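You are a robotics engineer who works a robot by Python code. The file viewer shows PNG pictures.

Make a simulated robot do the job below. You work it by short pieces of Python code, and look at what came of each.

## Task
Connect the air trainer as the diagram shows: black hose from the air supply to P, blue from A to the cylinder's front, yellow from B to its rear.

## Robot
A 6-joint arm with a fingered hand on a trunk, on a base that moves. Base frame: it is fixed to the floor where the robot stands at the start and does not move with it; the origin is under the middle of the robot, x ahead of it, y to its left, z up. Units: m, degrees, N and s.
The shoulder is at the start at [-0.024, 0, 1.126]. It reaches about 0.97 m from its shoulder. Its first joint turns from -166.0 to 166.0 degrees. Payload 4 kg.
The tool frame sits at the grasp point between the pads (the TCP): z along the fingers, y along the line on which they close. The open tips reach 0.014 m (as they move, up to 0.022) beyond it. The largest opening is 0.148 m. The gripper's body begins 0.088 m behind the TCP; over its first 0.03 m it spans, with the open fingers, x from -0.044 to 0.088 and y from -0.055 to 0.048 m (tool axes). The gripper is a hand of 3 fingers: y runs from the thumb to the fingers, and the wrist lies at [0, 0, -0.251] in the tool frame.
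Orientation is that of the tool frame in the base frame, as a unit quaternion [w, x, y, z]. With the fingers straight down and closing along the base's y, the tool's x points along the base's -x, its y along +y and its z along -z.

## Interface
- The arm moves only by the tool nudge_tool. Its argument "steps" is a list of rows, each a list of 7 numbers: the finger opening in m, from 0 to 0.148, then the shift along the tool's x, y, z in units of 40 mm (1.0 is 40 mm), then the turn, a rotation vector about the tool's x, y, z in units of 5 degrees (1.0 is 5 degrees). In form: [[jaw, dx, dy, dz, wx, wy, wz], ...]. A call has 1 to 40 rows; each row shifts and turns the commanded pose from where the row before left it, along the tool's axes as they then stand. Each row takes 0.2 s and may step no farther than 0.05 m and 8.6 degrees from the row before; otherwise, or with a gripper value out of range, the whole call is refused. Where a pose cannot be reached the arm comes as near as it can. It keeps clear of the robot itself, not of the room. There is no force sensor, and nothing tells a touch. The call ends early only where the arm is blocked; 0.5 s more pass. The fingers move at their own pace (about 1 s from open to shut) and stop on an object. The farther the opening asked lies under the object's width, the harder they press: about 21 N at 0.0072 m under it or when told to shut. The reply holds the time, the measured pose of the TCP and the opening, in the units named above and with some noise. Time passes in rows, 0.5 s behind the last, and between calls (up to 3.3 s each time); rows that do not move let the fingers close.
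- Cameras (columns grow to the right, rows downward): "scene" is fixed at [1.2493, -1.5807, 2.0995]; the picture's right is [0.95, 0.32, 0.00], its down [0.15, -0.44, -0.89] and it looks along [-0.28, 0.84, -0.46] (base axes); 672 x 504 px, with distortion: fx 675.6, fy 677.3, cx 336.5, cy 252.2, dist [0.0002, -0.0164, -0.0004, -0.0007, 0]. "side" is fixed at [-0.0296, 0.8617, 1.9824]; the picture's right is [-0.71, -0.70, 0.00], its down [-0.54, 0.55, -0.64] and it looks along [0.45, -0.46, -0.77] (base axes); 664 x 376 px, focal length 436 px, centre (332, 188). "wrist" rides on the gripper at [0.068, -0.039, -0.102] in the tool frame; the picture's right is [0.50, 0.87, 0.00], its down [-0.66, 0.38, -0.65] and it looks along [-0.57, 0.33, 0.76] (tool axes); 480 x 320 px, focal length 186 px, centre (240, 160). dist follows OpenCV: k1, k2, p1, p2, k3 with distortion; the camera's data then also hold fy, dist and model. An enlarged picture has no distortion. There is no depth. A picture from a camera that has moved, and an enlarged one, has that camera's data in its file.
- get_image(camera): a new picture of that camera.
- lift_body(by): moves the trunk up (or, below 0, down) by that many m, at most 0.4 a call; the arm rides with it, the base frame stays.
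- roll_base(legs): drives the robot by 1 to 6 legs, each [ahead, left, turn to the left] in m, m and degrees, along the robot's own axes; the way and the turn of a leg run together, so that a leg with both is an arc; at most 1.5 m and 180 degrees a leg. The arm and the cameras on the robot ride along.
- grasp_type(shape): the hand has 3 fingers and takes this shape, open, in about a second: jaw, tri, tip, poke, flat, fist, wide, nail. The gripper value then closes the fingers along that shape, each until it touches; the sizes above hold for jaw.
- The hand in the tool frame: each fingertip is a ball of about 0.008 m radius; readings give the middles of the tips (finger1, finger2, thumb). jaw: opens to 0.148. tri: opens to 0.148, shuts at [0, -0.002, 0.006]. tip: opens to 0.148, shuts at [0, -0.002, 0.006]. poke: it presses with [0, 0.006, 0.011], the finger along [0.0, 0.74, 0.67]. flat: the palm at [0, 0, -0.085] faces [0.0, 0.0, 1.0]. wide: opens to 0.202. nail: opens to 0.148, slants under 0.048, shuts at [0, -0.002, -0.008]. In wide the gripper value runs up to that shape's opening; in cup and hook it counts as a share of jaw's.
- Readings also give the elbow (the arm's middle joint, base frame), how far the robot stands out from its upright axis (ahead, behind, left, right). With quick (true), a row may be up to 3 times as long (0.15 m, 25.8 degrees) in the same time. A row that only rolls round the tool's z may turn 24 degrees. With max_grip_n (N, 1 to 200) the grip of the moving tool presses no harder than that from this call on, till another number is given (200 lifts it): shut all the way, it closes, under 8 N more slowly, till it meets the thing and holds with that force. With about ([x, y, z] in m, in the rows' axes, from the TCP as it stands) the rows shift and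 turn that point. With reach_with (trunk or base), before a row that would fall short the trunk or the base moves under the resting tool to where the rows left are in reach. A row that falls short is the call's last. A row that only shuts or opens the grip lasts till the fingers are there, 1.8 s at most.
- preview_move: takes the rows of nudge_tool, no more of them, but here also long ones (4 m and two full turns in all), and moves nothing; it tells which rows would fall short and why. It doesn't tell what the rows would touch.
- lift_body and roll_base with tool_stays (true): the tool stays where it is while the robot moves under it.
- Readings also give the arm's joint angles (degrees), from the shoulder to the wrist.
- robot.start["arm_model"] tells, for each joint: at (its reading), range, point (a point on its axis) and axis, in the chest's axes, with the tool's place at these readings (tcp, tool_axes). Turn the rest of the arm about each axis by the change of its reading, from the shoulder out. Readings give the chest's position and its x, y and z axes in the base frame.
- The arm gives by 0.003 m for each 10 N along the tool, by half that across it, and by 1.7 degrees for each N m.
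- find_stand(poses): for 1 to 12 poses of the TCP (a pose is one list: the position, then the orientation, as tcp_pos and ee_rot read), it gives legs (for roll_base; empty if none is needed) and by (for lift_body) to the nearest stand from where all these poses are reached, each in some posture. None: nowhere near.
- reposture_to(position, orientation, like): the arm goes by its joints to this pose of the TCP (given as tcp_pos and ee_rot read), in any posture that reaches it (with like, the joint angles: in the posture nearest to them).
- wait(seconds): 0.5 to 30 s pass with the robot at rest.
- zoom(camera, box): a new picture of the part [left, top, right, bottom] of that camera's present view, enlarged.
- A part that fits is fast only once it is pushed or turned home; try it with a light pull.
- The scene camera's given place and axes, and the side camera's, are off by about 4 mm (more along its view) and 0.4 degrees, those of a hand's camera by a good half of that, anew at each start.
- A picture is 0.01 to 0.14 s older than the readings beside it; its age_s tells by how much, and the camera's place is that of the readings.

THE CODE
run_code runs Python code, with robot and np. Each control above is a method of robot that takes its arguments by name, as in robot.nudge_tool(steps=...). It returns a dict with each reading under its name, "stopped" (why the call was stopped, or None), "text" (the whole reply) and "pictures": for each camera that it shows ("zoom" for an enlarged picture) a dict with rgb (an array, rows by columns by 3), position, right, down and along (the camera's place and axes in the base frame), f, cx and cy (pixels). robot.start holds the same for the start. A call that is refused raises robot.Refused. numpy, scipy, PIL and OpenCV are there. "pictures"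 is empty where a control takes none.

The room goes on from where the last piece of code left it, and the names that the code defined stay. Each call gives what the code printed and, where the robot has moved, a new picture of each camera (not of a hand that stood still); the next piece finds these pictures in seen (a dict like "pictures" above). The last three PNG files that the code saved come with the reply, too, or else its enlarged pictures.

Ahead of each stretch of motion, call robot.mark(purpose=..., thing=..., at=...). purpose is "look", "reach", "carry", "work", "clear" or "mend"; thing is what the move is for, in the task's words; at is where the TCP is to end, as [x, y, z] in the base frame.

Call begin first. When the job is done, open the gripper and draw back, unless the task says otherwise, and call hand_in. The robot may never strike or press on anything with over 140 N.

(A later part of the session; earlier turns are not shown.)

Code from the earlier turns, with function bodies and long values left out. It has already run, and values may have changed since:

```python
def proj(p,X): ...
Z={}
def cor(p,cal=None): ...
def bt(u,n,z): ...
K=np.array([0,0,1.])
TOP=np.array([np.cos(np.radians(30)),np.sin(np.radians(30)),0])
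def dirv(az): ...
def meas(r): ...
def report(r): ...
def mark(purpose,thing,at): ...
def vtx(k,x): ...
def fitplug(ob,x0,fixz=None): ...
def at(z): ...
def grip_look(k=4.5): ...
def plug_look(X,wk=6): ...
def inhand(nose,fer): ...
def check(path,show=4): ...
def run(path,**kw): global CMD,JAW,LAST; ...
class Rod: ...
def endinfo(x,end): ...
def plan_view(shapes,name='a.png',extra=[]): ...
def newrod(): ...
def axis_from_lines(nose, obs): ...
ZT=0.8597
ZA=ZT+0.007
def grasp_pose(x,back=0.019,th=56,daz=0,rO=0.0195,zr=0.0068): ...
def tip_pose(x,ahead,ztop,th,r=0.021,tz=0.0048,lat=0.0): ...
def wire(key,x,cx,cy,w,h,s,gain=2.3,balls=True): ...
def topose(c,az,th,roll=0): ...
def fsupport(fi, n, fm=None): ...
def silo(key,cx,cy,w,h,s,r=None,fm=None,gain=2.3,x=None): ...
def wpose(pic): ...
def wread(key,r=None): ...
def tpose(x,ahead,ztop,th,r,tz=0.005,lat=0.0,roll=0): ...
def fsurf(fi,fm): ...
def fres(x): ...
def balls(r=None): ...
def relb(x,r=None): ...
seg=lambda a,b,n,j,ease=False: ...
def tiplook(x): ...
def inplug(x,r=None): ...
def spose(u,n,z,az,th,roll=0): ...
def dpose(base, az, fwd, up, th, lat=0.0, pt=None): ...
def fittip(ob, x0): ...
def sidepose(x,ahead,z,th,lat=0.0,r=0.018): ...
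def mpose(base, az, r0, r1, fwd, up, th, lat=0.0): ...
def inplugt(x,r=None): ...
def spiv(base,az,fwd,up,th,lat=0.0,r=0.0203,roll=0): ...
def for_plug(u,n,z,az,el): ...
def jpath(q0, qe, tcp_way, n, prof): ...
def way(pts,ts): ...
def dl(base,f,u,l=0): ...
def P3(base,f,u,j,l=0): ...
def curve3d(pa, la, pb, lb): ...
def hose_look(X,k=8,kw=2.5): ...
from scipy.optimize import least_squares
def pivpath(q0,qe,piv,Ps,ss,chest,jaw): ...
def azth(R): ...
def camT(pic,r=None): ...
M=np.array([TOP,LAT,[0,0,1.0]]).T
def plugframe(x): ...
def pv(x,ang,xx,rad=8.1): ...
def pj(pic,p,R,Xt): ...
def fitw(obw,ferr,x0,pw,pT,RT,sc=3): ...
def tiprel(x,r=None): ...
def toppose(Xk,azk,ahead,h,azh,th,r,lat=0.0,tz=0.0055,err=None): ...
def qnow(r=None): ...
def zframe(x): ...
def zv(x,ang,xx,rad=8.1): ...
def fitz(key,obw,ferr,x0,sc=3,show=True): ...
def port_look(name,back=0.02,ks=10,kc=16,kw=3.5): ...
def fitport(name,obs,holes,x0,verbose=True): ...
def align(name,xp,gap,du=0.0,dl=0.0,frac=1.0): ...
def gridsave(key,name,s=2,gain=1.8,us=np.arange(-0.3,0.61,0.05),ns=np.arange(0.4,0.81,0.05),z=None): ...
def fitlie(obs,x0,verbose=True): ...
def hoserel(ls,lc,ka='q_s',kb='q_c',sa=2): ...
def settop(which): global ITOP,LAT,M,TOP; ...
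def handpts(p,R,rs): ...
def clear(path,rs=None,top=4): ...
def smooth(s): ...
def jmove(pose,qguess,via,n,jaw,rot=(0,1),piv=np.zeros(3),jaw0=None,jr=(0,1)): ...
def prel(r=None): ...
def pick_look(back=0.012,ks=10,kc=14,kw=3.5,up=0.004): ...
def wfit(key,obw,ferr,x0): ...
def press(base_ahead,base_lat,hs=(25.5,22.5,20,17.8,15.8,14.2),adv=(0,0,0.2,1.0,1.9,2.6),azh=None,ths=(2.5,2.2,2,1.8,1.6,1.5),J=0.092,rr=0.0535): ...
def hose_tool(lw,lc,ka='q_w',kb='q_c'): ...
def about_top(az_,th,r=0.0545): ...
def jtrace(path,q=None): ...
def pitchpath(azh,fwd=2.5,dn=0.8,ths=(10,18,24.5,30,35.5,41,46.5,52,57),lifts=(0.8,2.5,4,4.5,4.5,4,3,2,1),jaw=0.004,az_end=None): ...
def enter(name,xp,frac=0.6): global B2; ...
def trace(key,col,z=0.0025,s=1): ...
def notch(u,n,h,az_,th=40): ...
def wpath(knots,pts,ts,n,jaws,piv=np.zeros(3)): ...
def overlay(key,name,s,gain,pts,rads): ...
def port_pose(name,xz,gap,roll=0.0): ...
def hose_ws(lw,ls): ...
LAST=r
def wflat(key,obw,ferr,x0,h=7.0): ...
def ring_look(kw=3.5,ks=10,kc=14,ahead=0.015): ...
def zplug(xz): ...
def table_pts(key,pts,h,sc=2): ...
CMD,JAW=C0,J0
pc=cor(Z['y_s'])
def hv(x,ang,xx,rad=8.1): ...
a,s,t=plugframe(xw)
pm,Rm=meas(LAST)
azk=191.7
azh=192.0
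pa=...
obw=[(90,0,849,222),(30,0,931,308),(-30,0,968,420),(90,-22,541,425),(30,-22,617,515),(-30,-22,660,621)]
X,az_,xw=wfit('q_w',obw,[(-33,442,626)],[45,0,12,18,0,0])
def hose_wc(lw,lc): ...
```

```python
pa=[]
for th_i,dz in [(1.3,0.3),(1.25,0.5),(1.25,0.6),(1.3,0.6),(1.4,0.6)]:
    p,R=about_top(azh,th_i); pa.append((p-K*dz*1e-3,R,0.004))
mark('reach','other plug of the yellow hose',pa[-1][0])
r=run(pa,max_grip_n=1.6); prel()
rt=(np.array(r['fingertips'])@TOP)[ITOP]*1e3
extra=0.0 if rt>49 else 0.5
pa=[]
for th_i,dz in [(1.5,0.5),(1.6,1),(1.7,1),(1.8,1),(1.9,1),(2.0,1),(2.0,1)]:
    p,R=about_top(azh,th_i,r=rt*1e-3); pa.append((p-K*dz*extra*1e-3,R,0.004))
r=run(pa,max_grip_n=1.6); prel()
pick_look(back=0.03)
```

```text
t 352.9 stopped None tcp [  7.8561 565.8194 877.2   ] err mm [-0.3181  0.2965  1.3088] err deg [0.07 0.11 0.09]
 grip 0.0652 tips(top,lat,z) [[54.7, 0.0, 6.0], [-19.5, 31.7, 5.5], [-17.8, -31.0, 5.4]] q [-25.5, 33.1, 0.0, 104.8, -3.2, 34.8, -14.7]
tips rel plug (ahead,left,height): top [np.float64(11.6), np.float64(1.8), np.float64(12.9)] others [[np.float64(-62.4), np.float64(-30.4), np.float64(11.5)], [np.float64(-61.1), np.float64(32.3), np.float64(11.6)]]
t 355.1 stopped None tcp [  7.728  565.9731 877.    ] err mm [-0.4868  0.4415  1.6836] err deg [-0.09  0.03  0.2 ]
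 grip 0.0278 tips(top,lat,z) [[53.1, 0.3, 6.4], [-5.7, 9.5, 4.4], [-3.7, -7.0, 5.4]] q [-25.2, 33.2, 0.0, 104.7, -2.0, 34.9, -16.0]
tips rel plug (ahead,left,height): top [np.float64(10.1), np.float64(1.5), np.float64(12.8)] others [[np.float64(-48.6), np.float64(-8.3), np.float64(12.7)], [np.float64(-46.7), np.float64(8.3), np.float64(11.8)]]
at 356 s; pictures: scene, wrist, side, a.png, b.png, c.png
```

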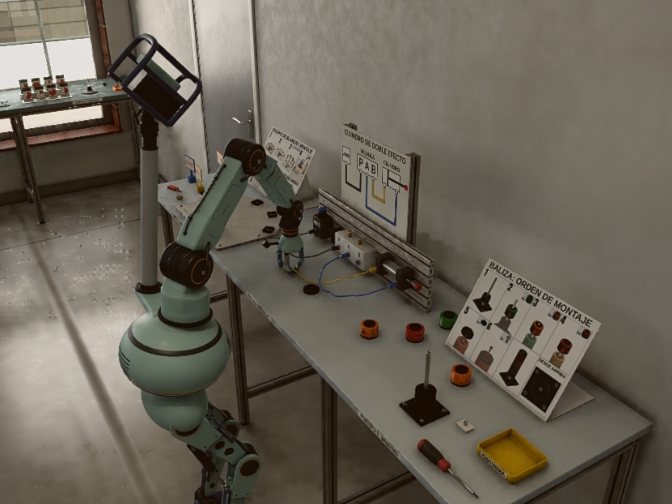

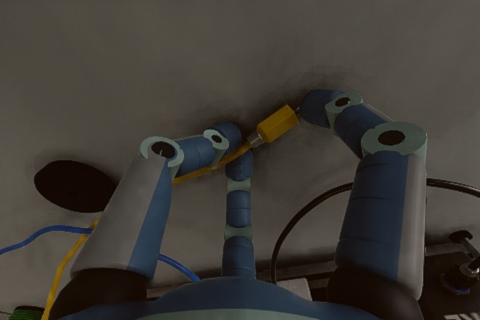

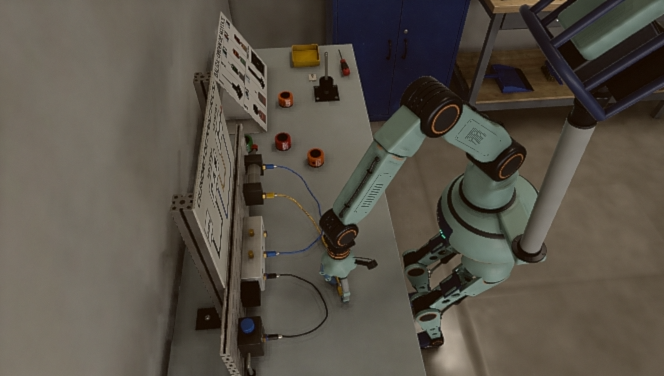

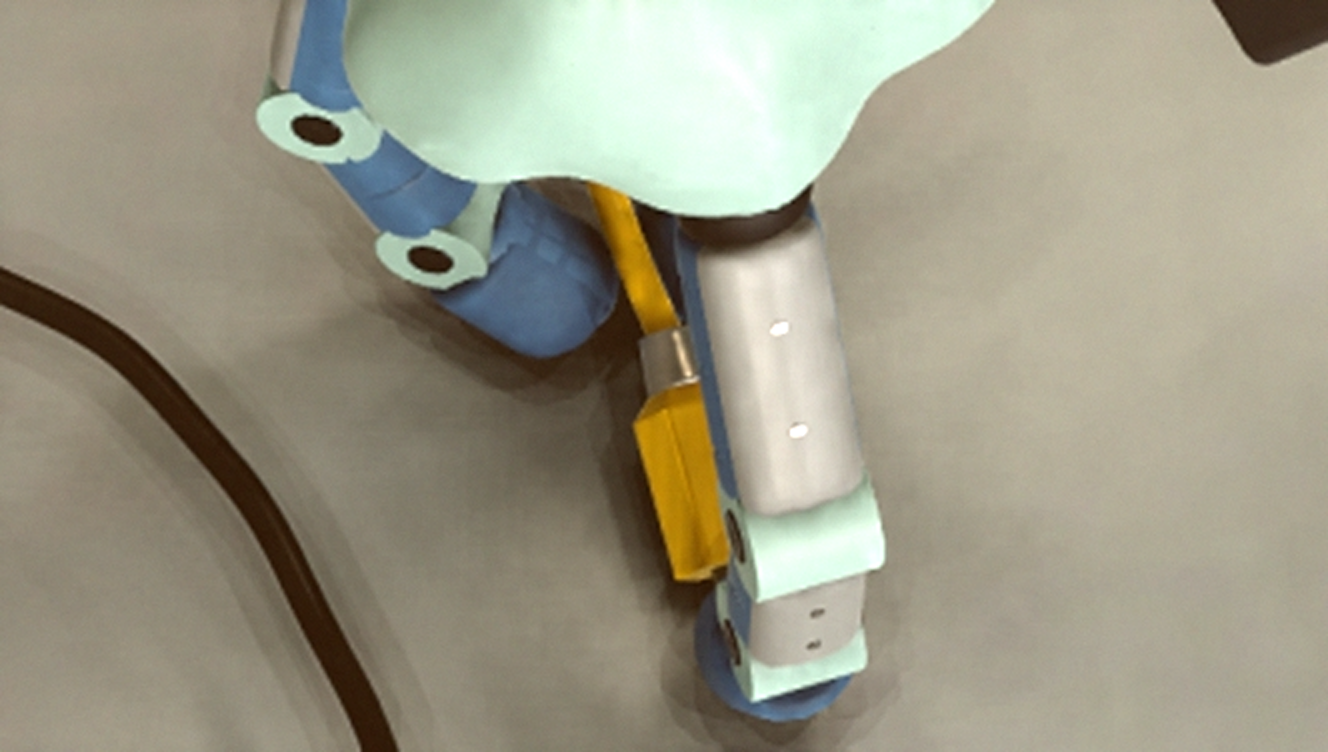

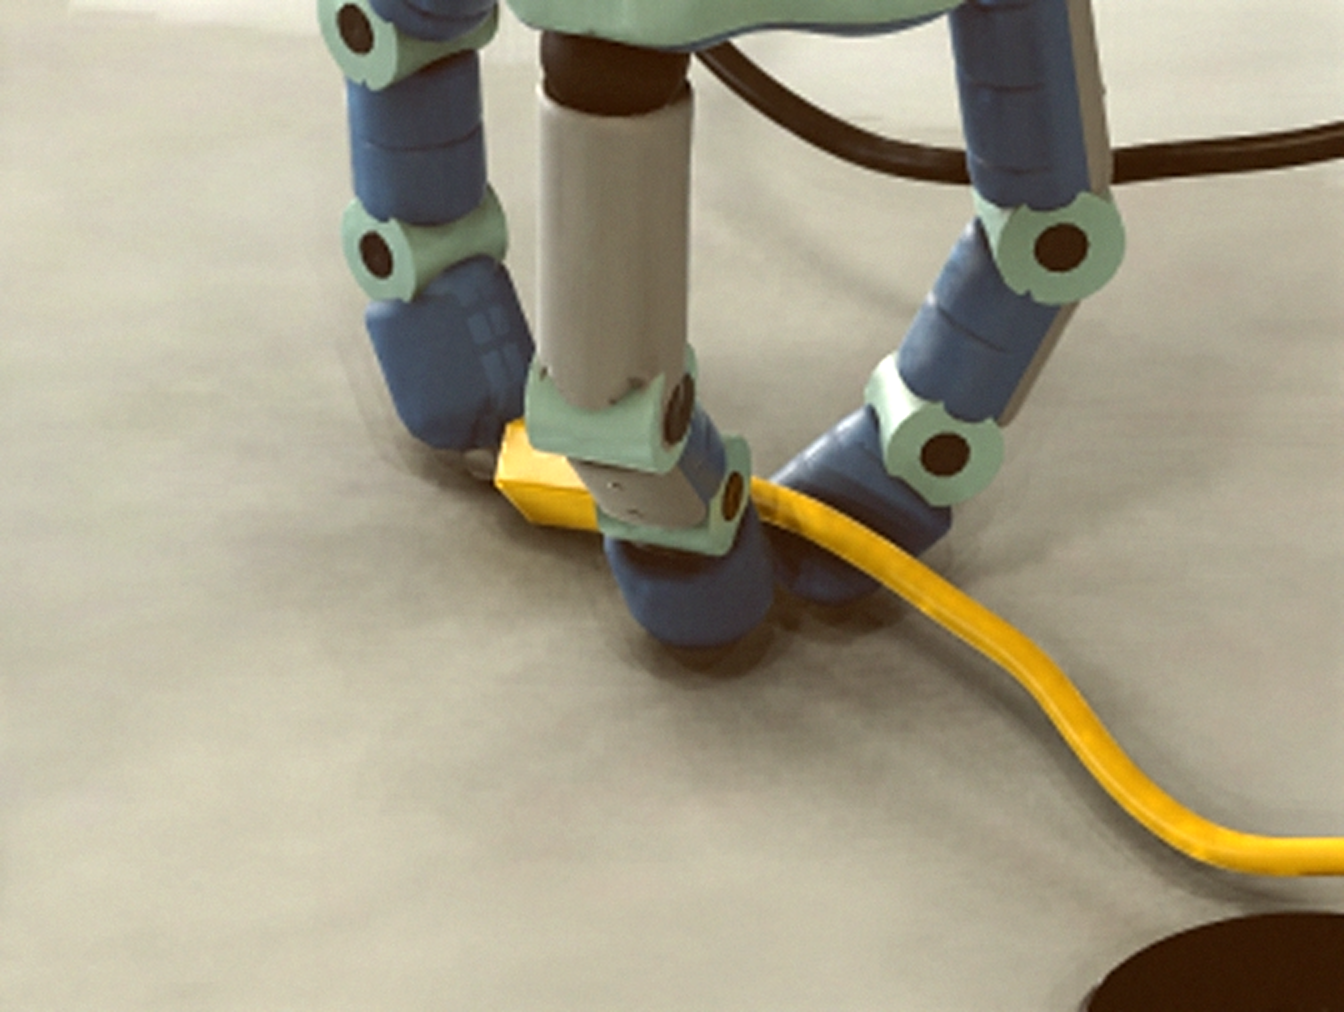

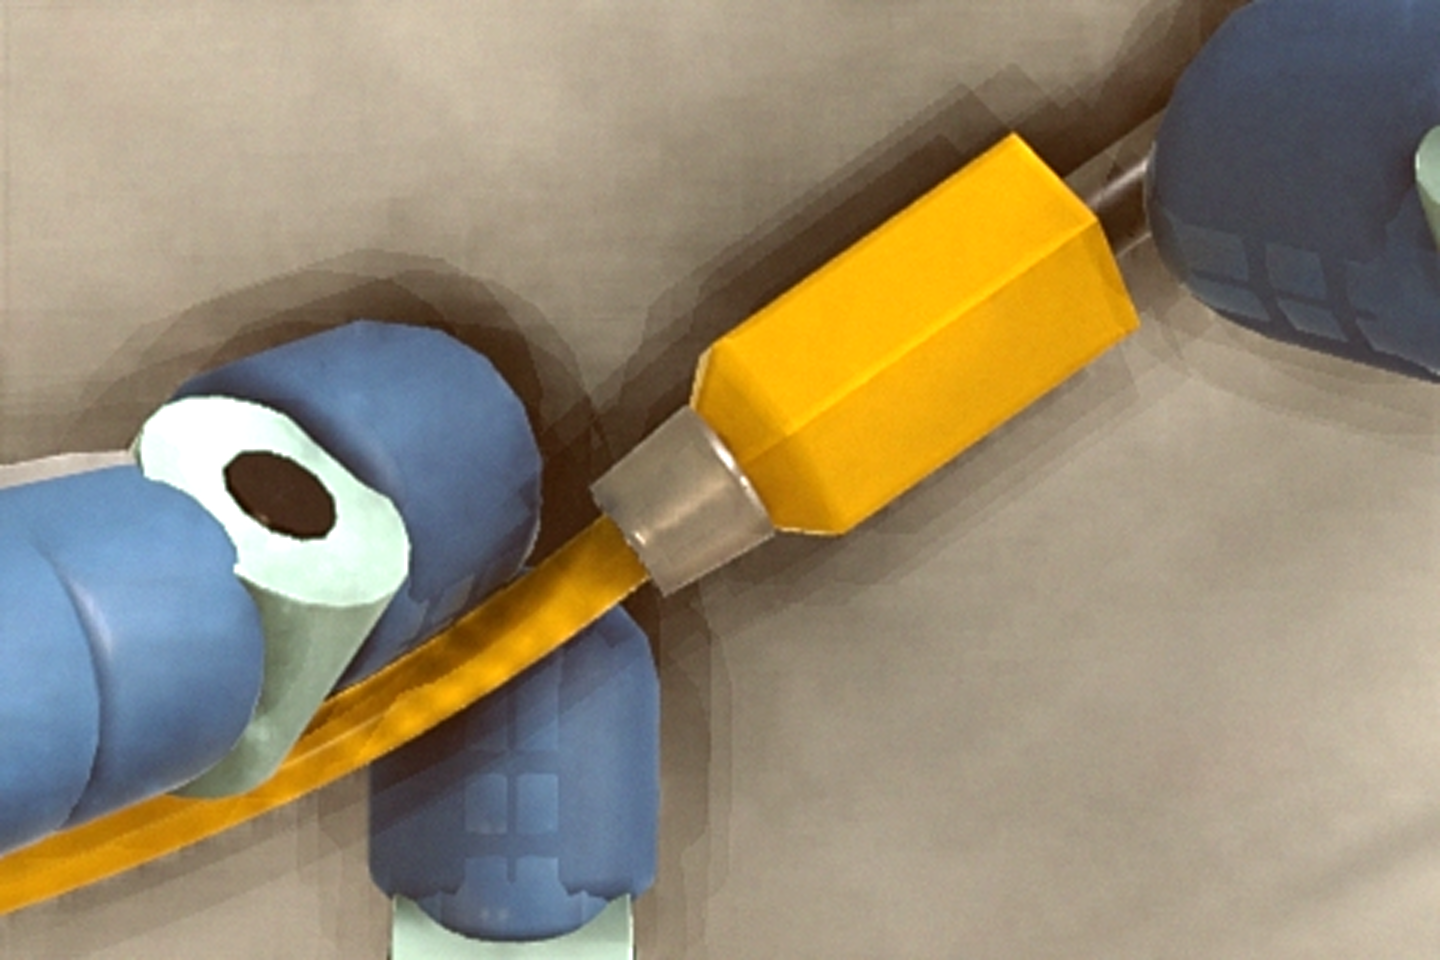

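```python
obw=[(90,0,1015,132),(30,0,1097,219),(-30,0,1139,327),(90,-22,716,345),(30,-22,790,432),(-30,-22,842,533)]
X,az_,xw=wfit('q_w',obw,[(-33,628,542)],[42,0,12,18,0,0])
pp=pitchpath(azh,fwd=2.5,dn=0.0,ths=(8.5,15,21.5,28,34.5,40.5,46.5,52,57),lifts=(1.2,2.8,4.3,5.2,5.5,5.2,4.5,3.7,3.0))
Q=jtrace(pp); clear(pp,rs=[0.03,0.012,0.012],top=5)
print((CMD[0]+CMD[1]@(-0.004*TOP+np.array([0,0,0.0055])))[2]-ZT)
```

```text
[39.3 -0.1 12.2 20.5  0.9  0.4] 1.18
hex front [-0.0311  0.5574  0.8662] h 6.5 az -168.7 el -18.4 rel old [-3.4  1.8]
  tip rel plug [10.8 -0.2 10.2]
  tip rel plug [-44.8 -10.4  -8.4]
  tip rel plug [-42.8   6.2  -8.7]
end q [ -1.1  46.1   0.  102.8  65.7  64.2 -94.2] max step [ 3.3  2.7  0.   1.4 12.7  5.2 14. ]
clear mm: [('table', 1, 0, 'fing'), ('disc', 17, 10, 'body'), ('blk2', 30, 1, 'fing'), ('bluA3', 36, 10, 'body'), ('blk', 40, 1, 'fing')]
0.009980167868741896
at 356 s; pictures: none, as the robot has not moved
```

```python
pp=pitchpath(azh,fwd=0,dn=-0.6,ths=(7,13.5,20,26.5,33,39.5,46,52,57),lifts=(1.0,2.2,3.6,4.7,5.2,5.1,4.5,3.6,2.8))
mark('reach','other plug of the yellow hose',pp[-1][0])
r=run(pp,quick=True,max_grip_n=1.5); prel()
ring_look()
```

```text
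t 358.2 stopped None tcp [ 13.8613 567.8287 880.8   ] err mm [-0.4569  0.9998  1.3696] err deg [ 0.07 -0.1   0.12]
 grip 0.0184 tips(top,lat,z) [[47.2, 0.4, 5.6], [-4.4, 8.1, 5.1], [-1.7, -3.3, 4.9]] q [-0.9, 46.0, 0.0, 102.5, 65.3, 64.5, -93.8]
tips rel plug (ahead,left,height): top [np.float64(-19.0), np.float64(0.5), np.float64(57.6)] others [[np.float64(-47.6), np.float64(-7.4), np.float64(14.6)], [np.float64(-46.4), np.float64(4.0), np.float64(17.0)]]
at 358 s; pictures: scene, wrist, side, a.png, b.png, c.png
```

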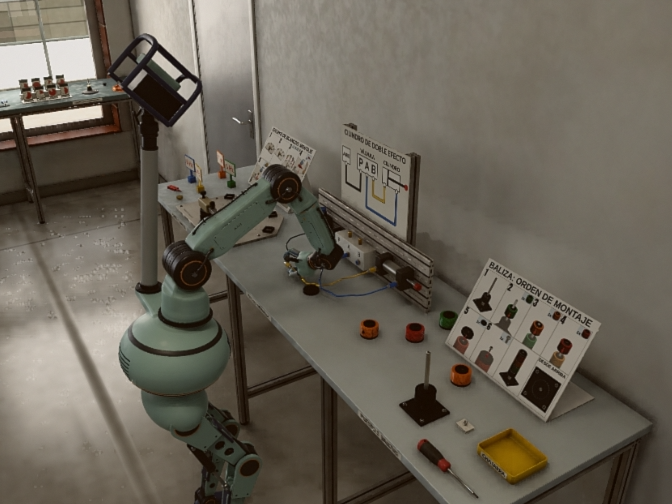

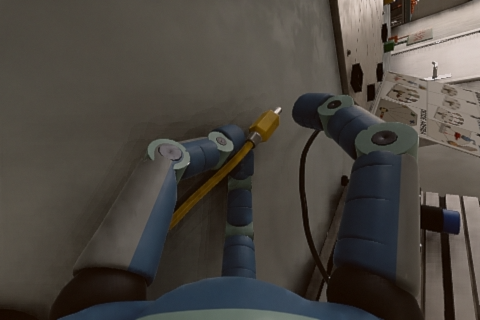

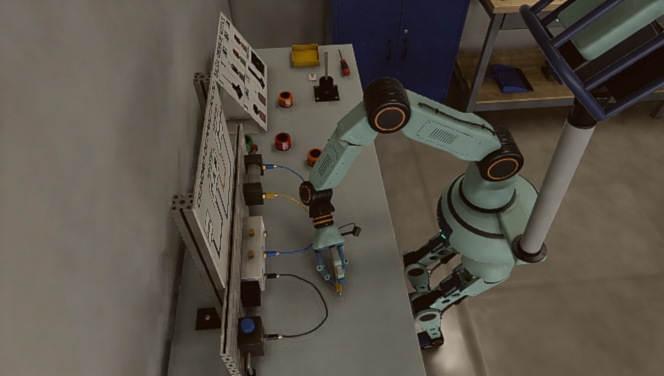

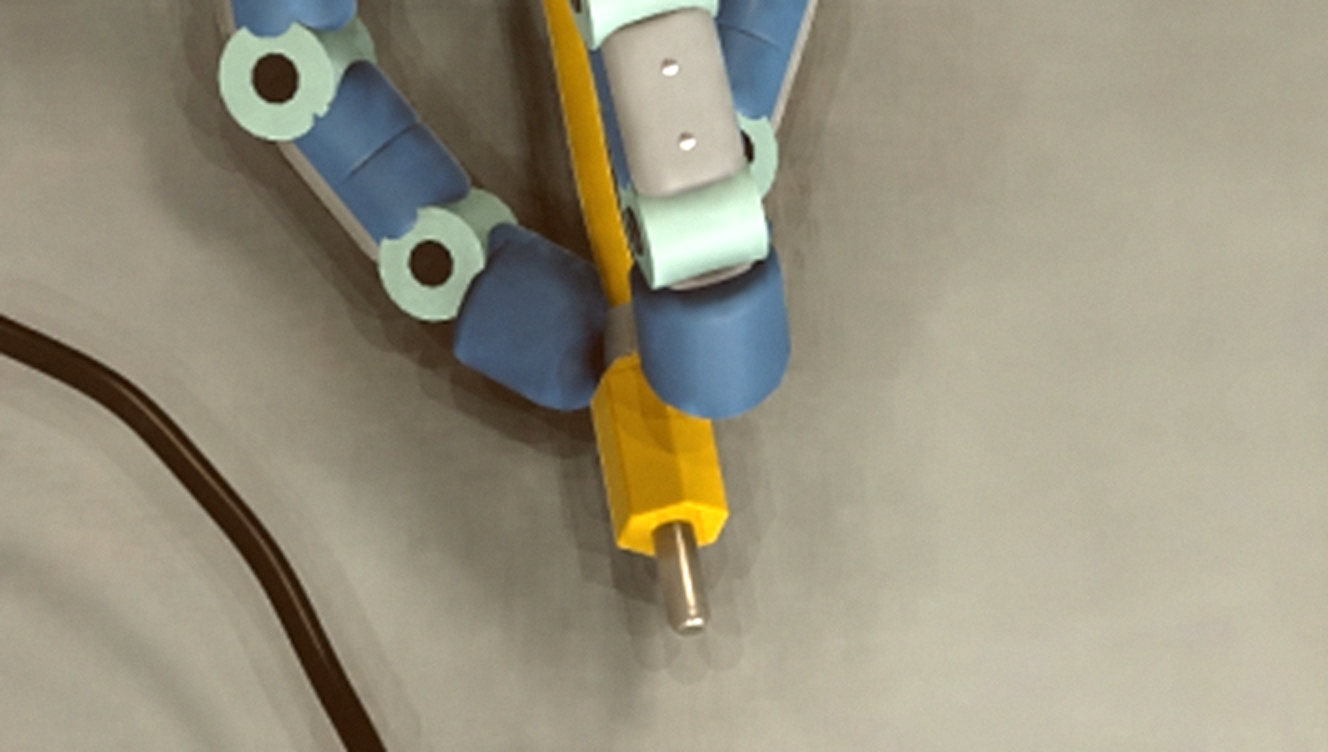

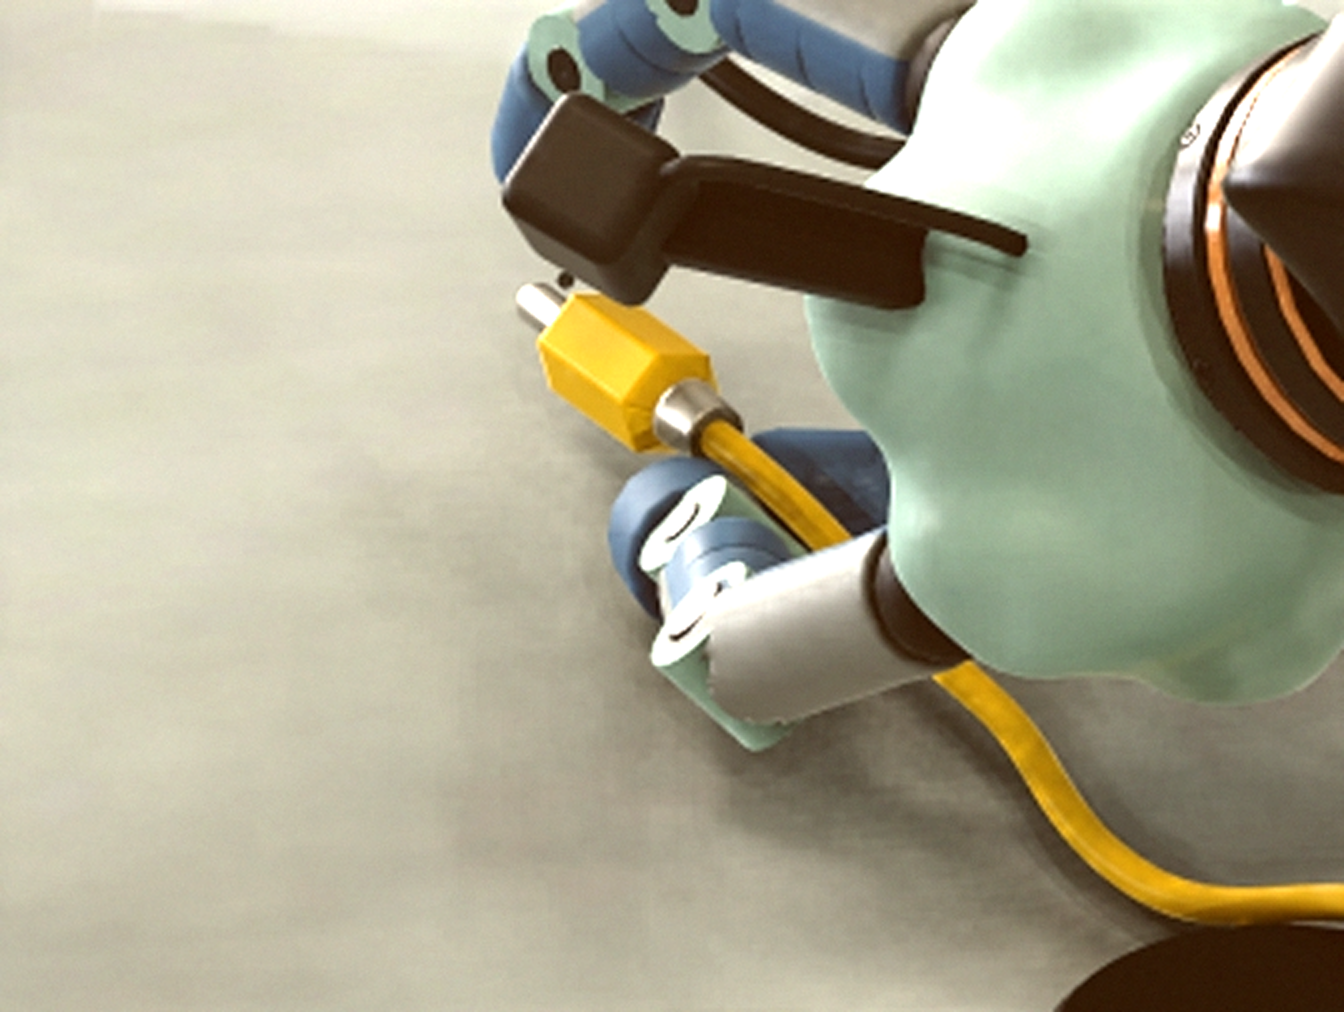

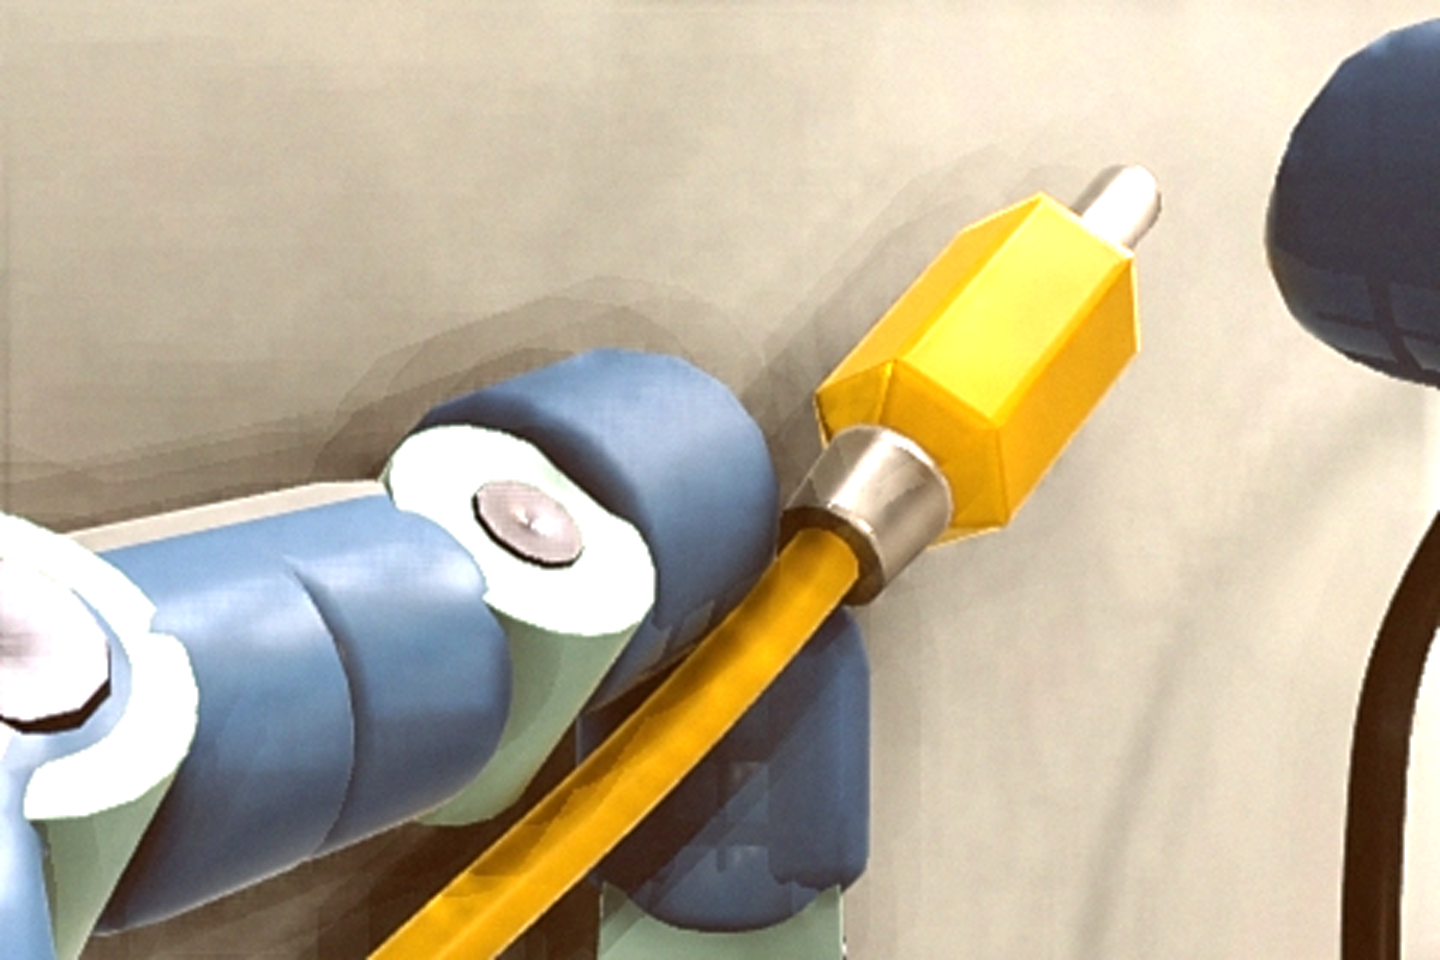

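```python
obw=[(90,0,1041,191),(30,0,1132,255),(-30,0,1139,349),(150,0,963,232),(90,-22,897,358),(30,-22,1000,425),(-30,-22,1008,525),(150,-22,820,388)]
xz=fitz('q_w',obw,[(-33,833,555)],[22,0,35,28,0,0])
r=run([(CMD[0],CMD[1],0.004)]*3,max_grip_n=1.5); prel()
```

```text
plug in tool [ 24.6   7.2  32.3  31.6   9.8 -22.8] rms 1.75
  tip: along -11.7 radial 33.6
  tip: along -37.9 radial 12.3
  tip: along -38.2 radial 9.5
t 358.8 stopped None tcp [ 13.9125 567.611  880.5   ] err mm [-0.4058  0.7821  1.0696] err deg [-0.05 -0.04  0.05]
 grip 0.0184 tips(top,lat,z) [[47.2, 0.4, 5.6], [-4.4, 8.1, 5.1], [-1.7, -3.3, 4.9]] q [-0.9, 46.0, 0.0, 102.5, 65.3, 64.4, -93.8]
tips rel plug (ahead,left,height): top [np.float64(-19.1), np.float64(0.6), np.float64(57.4)] others [[np.float64(-47.7), np.float64(-7.2), np.float64(14.3)], [np.float64(-46.4), np.float64(4.3), np.float64(16.7)]]
at 359 s; pictures: scene, wrist, side
```

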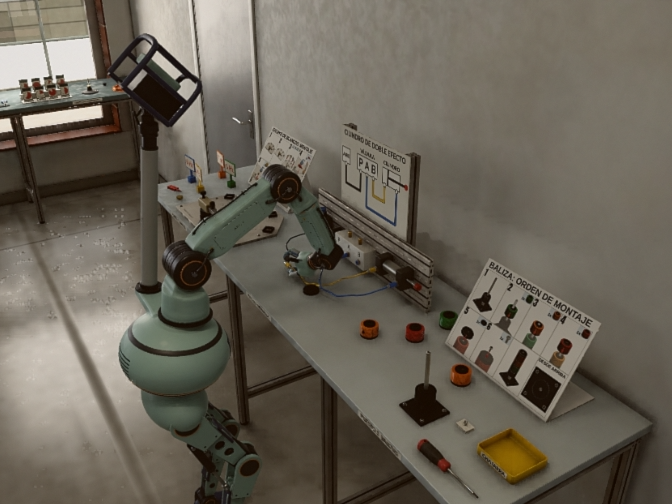

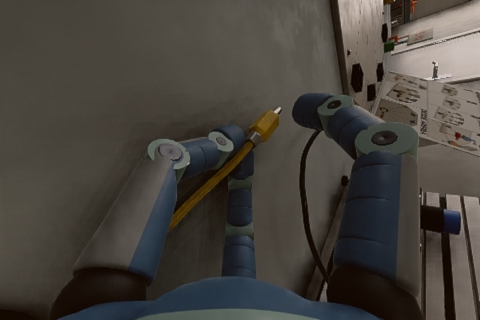

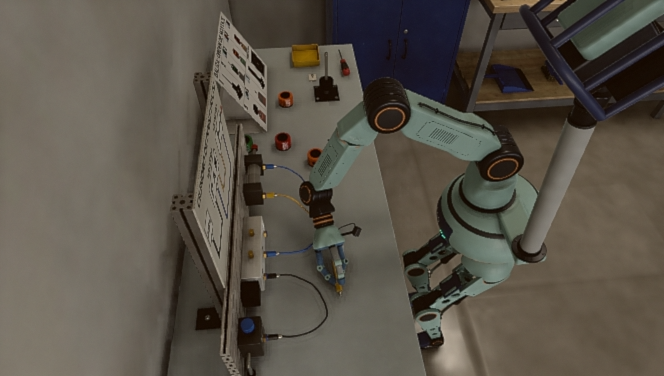

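```python
r=run([(CMD[0],CMD[1],0.002)]*3,max_grip_n=5); prel()
ring_look()
```

```text
t 359.9 stopped None tcp [ 13.9893 567.675  880.5   ] err mm [-0.3289  0.8462  1.0696] err deg [-0.05 -0.04  0.05]
 grip 0.0093 tips(top,lat,z) [[38.8, 0.2, 4.5], [-3.1, 7.1, 5.5], [-1.5, -2.0, 6.3]] q [-0.9, 45.9, 0.0, 102.5, 65.3, 64.4, -93.7]
tips rel plug (ahead,left,height): top [np.float64(-24.7), np.float64(0.8), np.float64(50.9)] others [[np.float64(-46.7), np.float64(-6.2), np.float64(15.2)], [np.float64(-45.2), np.float64(2.9), np.float64(16.1)]]
at 360 s; pictures: scene, wrist, side, a.png, b.png, c.png
```

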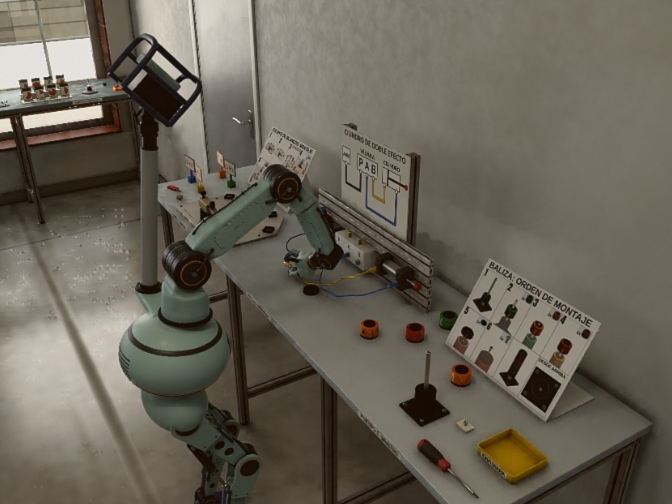

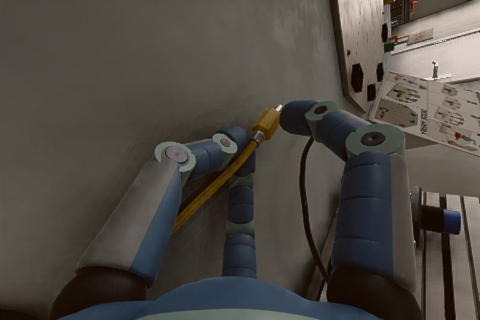

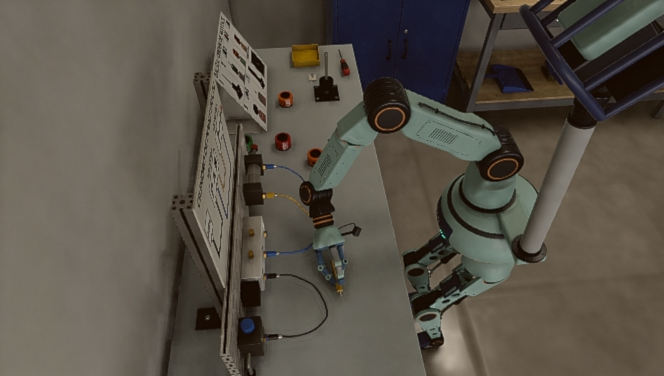

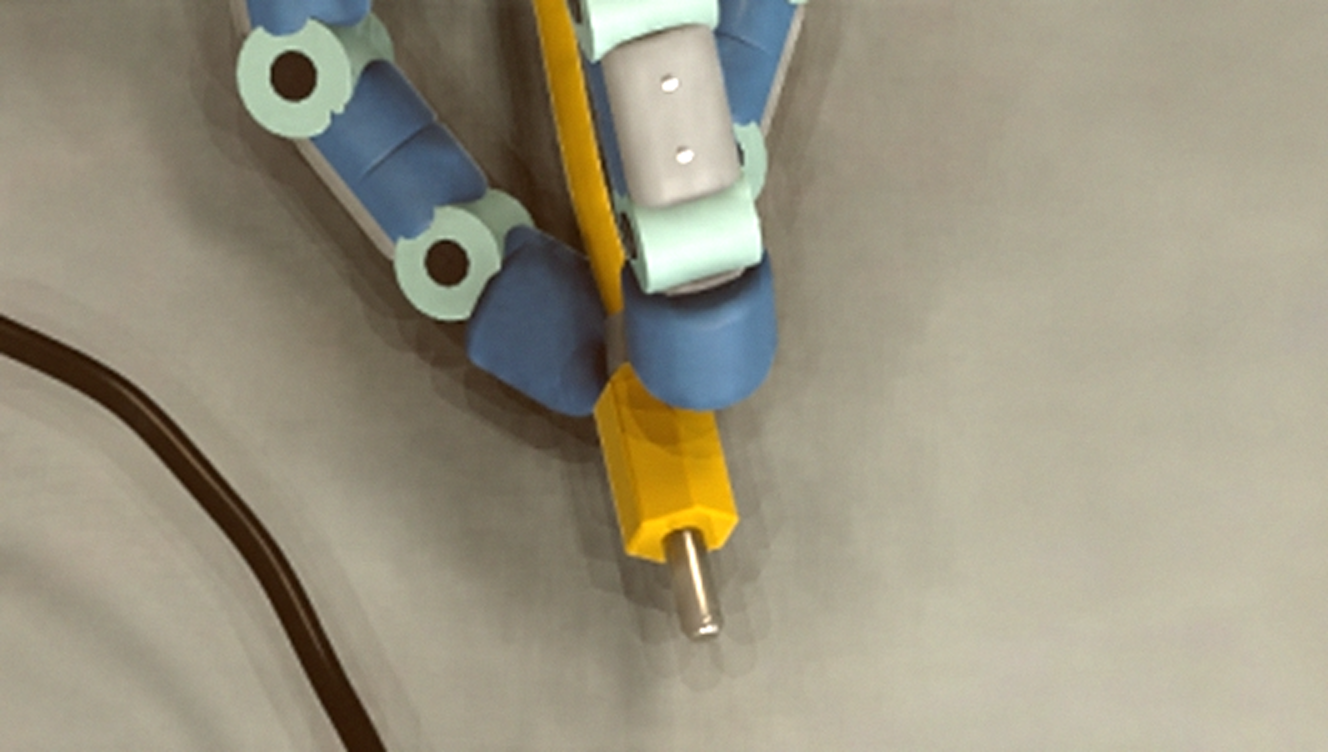

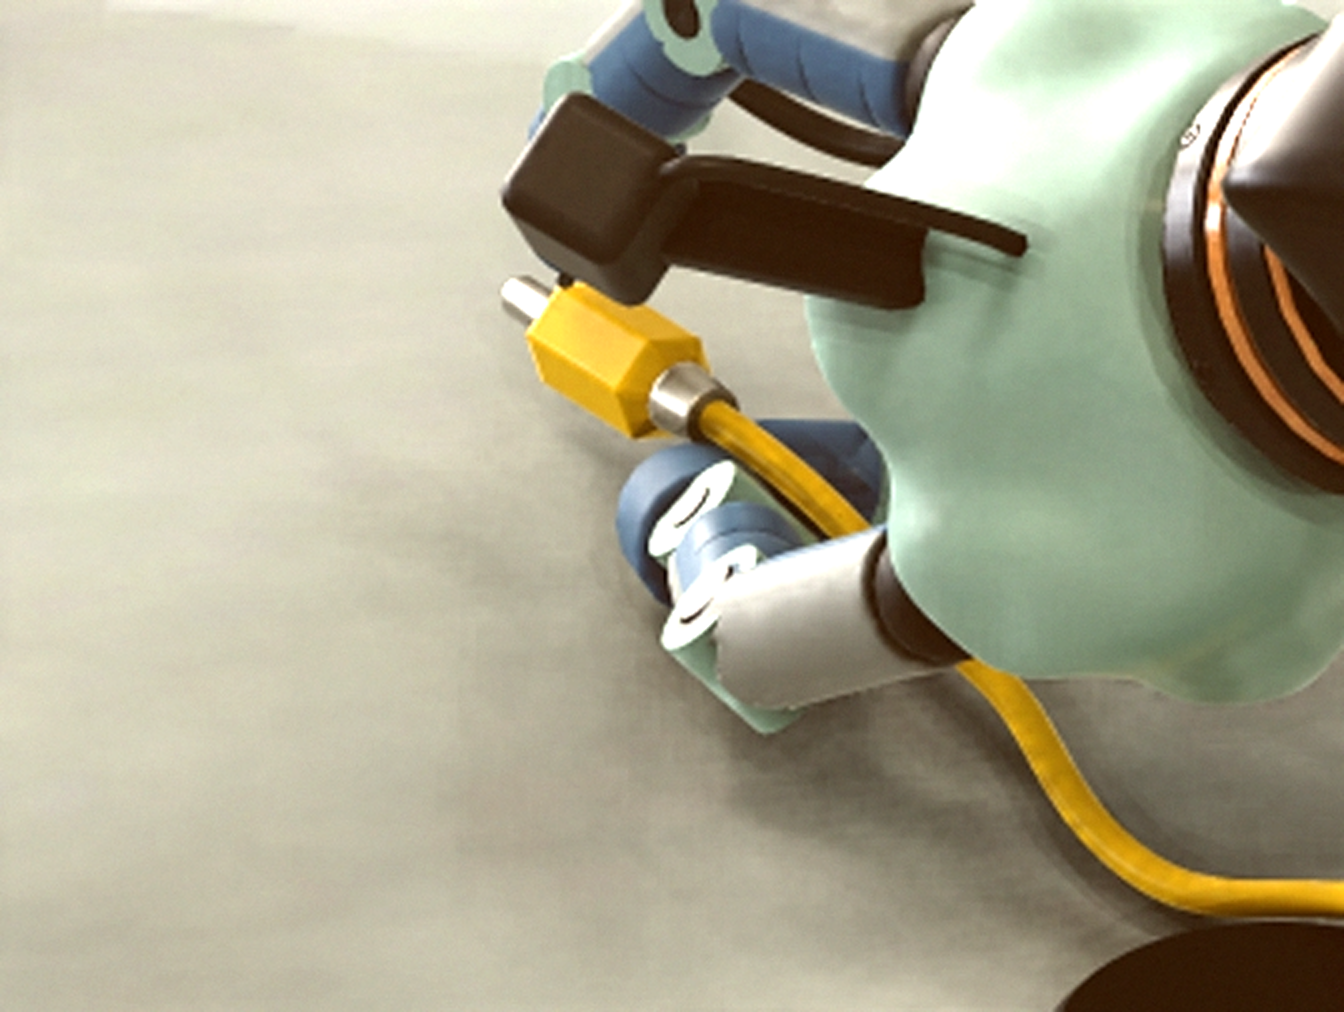

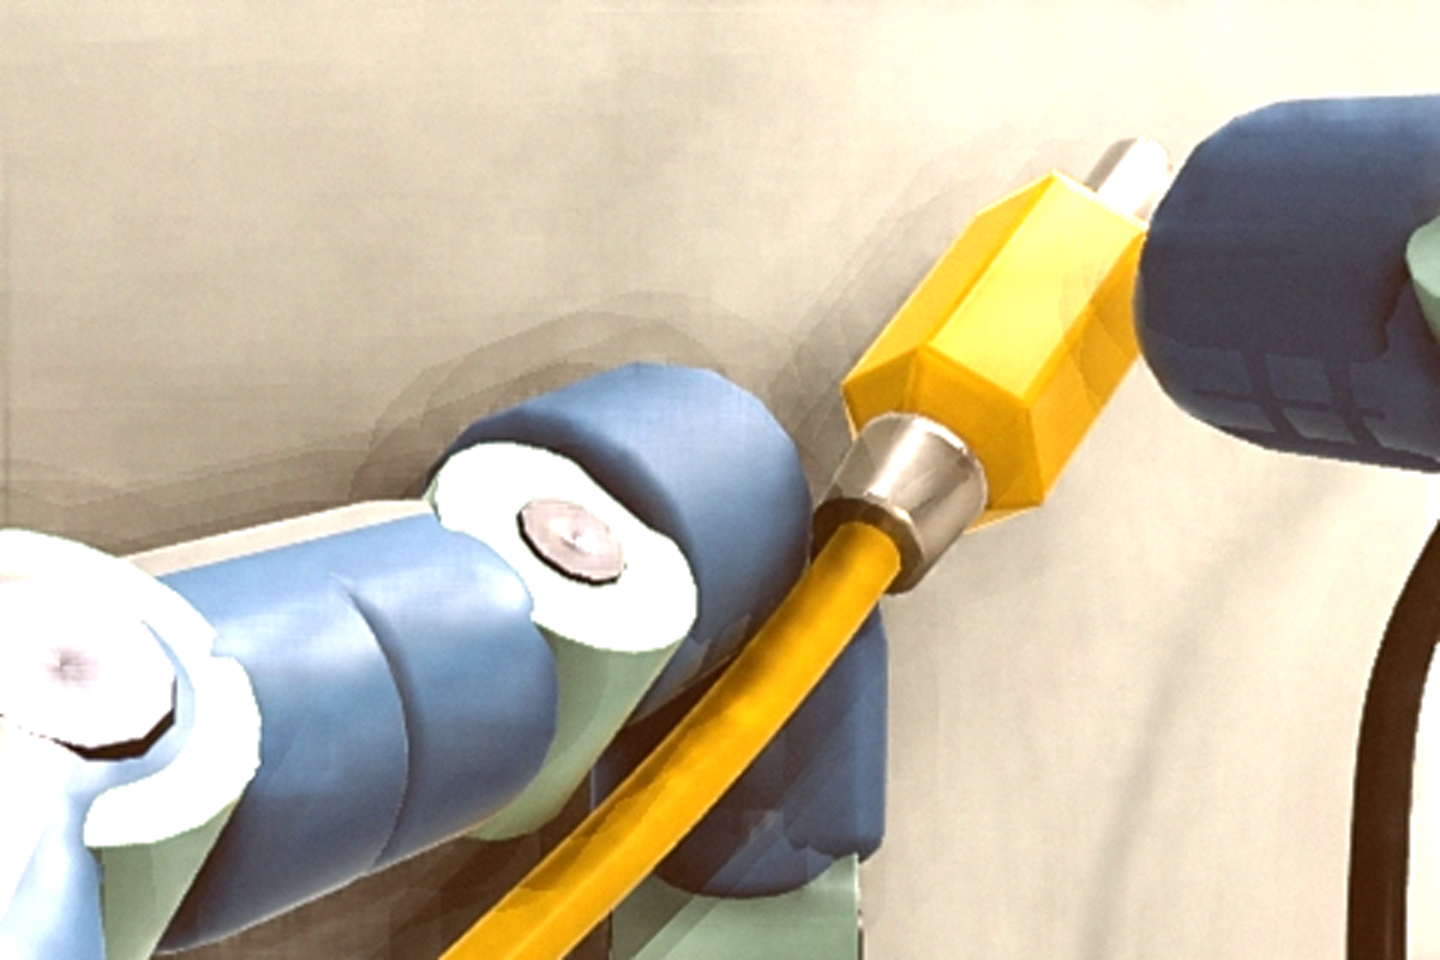

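```python
r=robot.wait(seconds=0.5); LAST=r; report(r)
```

```text
t 360.4 stopped None tcp [ 13.9893 567.675  880.5   ] err mm [-0.3289  0.8462  1.0696] err deg [-0.05 -0.04  0.05]
 grip 0.0063 tips(top,lat,z) [[35.7, -0.2, 5.2], [-1.7, 7.8, 7.1], [0.2, -1.2, 5.8]] q [-0.9, 45.9, 0.0, 102.5, 65.2, 64.4, -93.7]
at 361 s; pictures: scene, wrist, side
```

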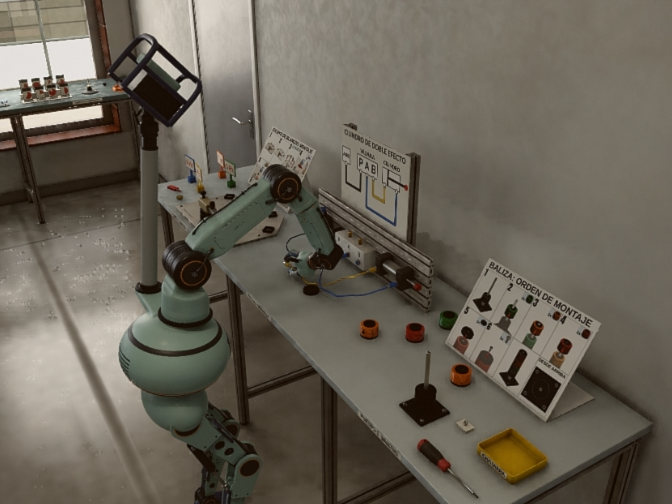

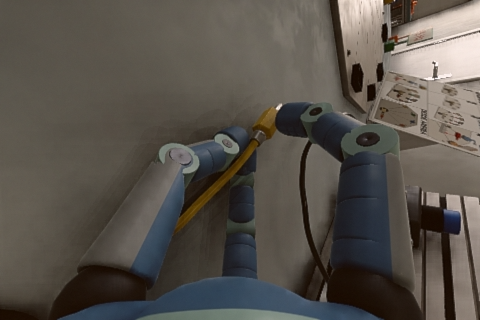

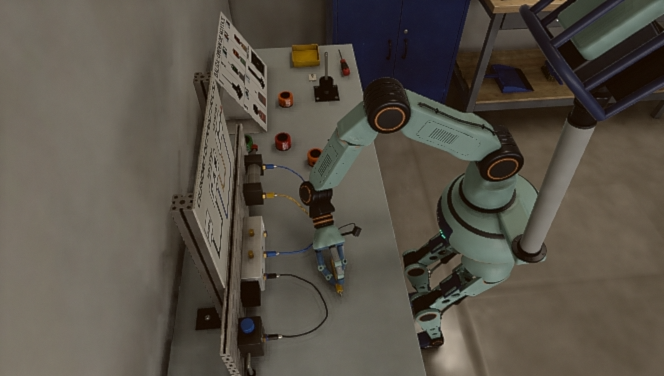

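```python
r=run([(CMD[0],CMD[1],0.0068)]*4,max_grip_n=2); prel()
ring_look()
```

```text
t 361.5 stopped None tcp [ 13.9893 567.675  880.5   ] err mm [-0.3289  0.8462  1.0696] err deg [-0.05 -0.04  0.05]
 grip 0.0067 tips(top,lat,z) [[12.9, 0.0, 5.8], [-6.5, 11.0, 5.9], [-6.5, -11.1, 5.9]] q [-0.9, 46.0, 0.0, 102.5, 65.3, 64.4, -93.7]
tips rel plug (ahead,left,height): top [np.float64(-37.7), np.float64(0.9), np.float64(28.5)] others [[np.float64(-48.2), np.float64(-10.1), np.float64(12.2)], [np.float64(-48.3), np.float64(12.0), np.float64(12.1)]]
at 362 s; pictures: scene, wrist, side, a.png, b.png, c.png
```

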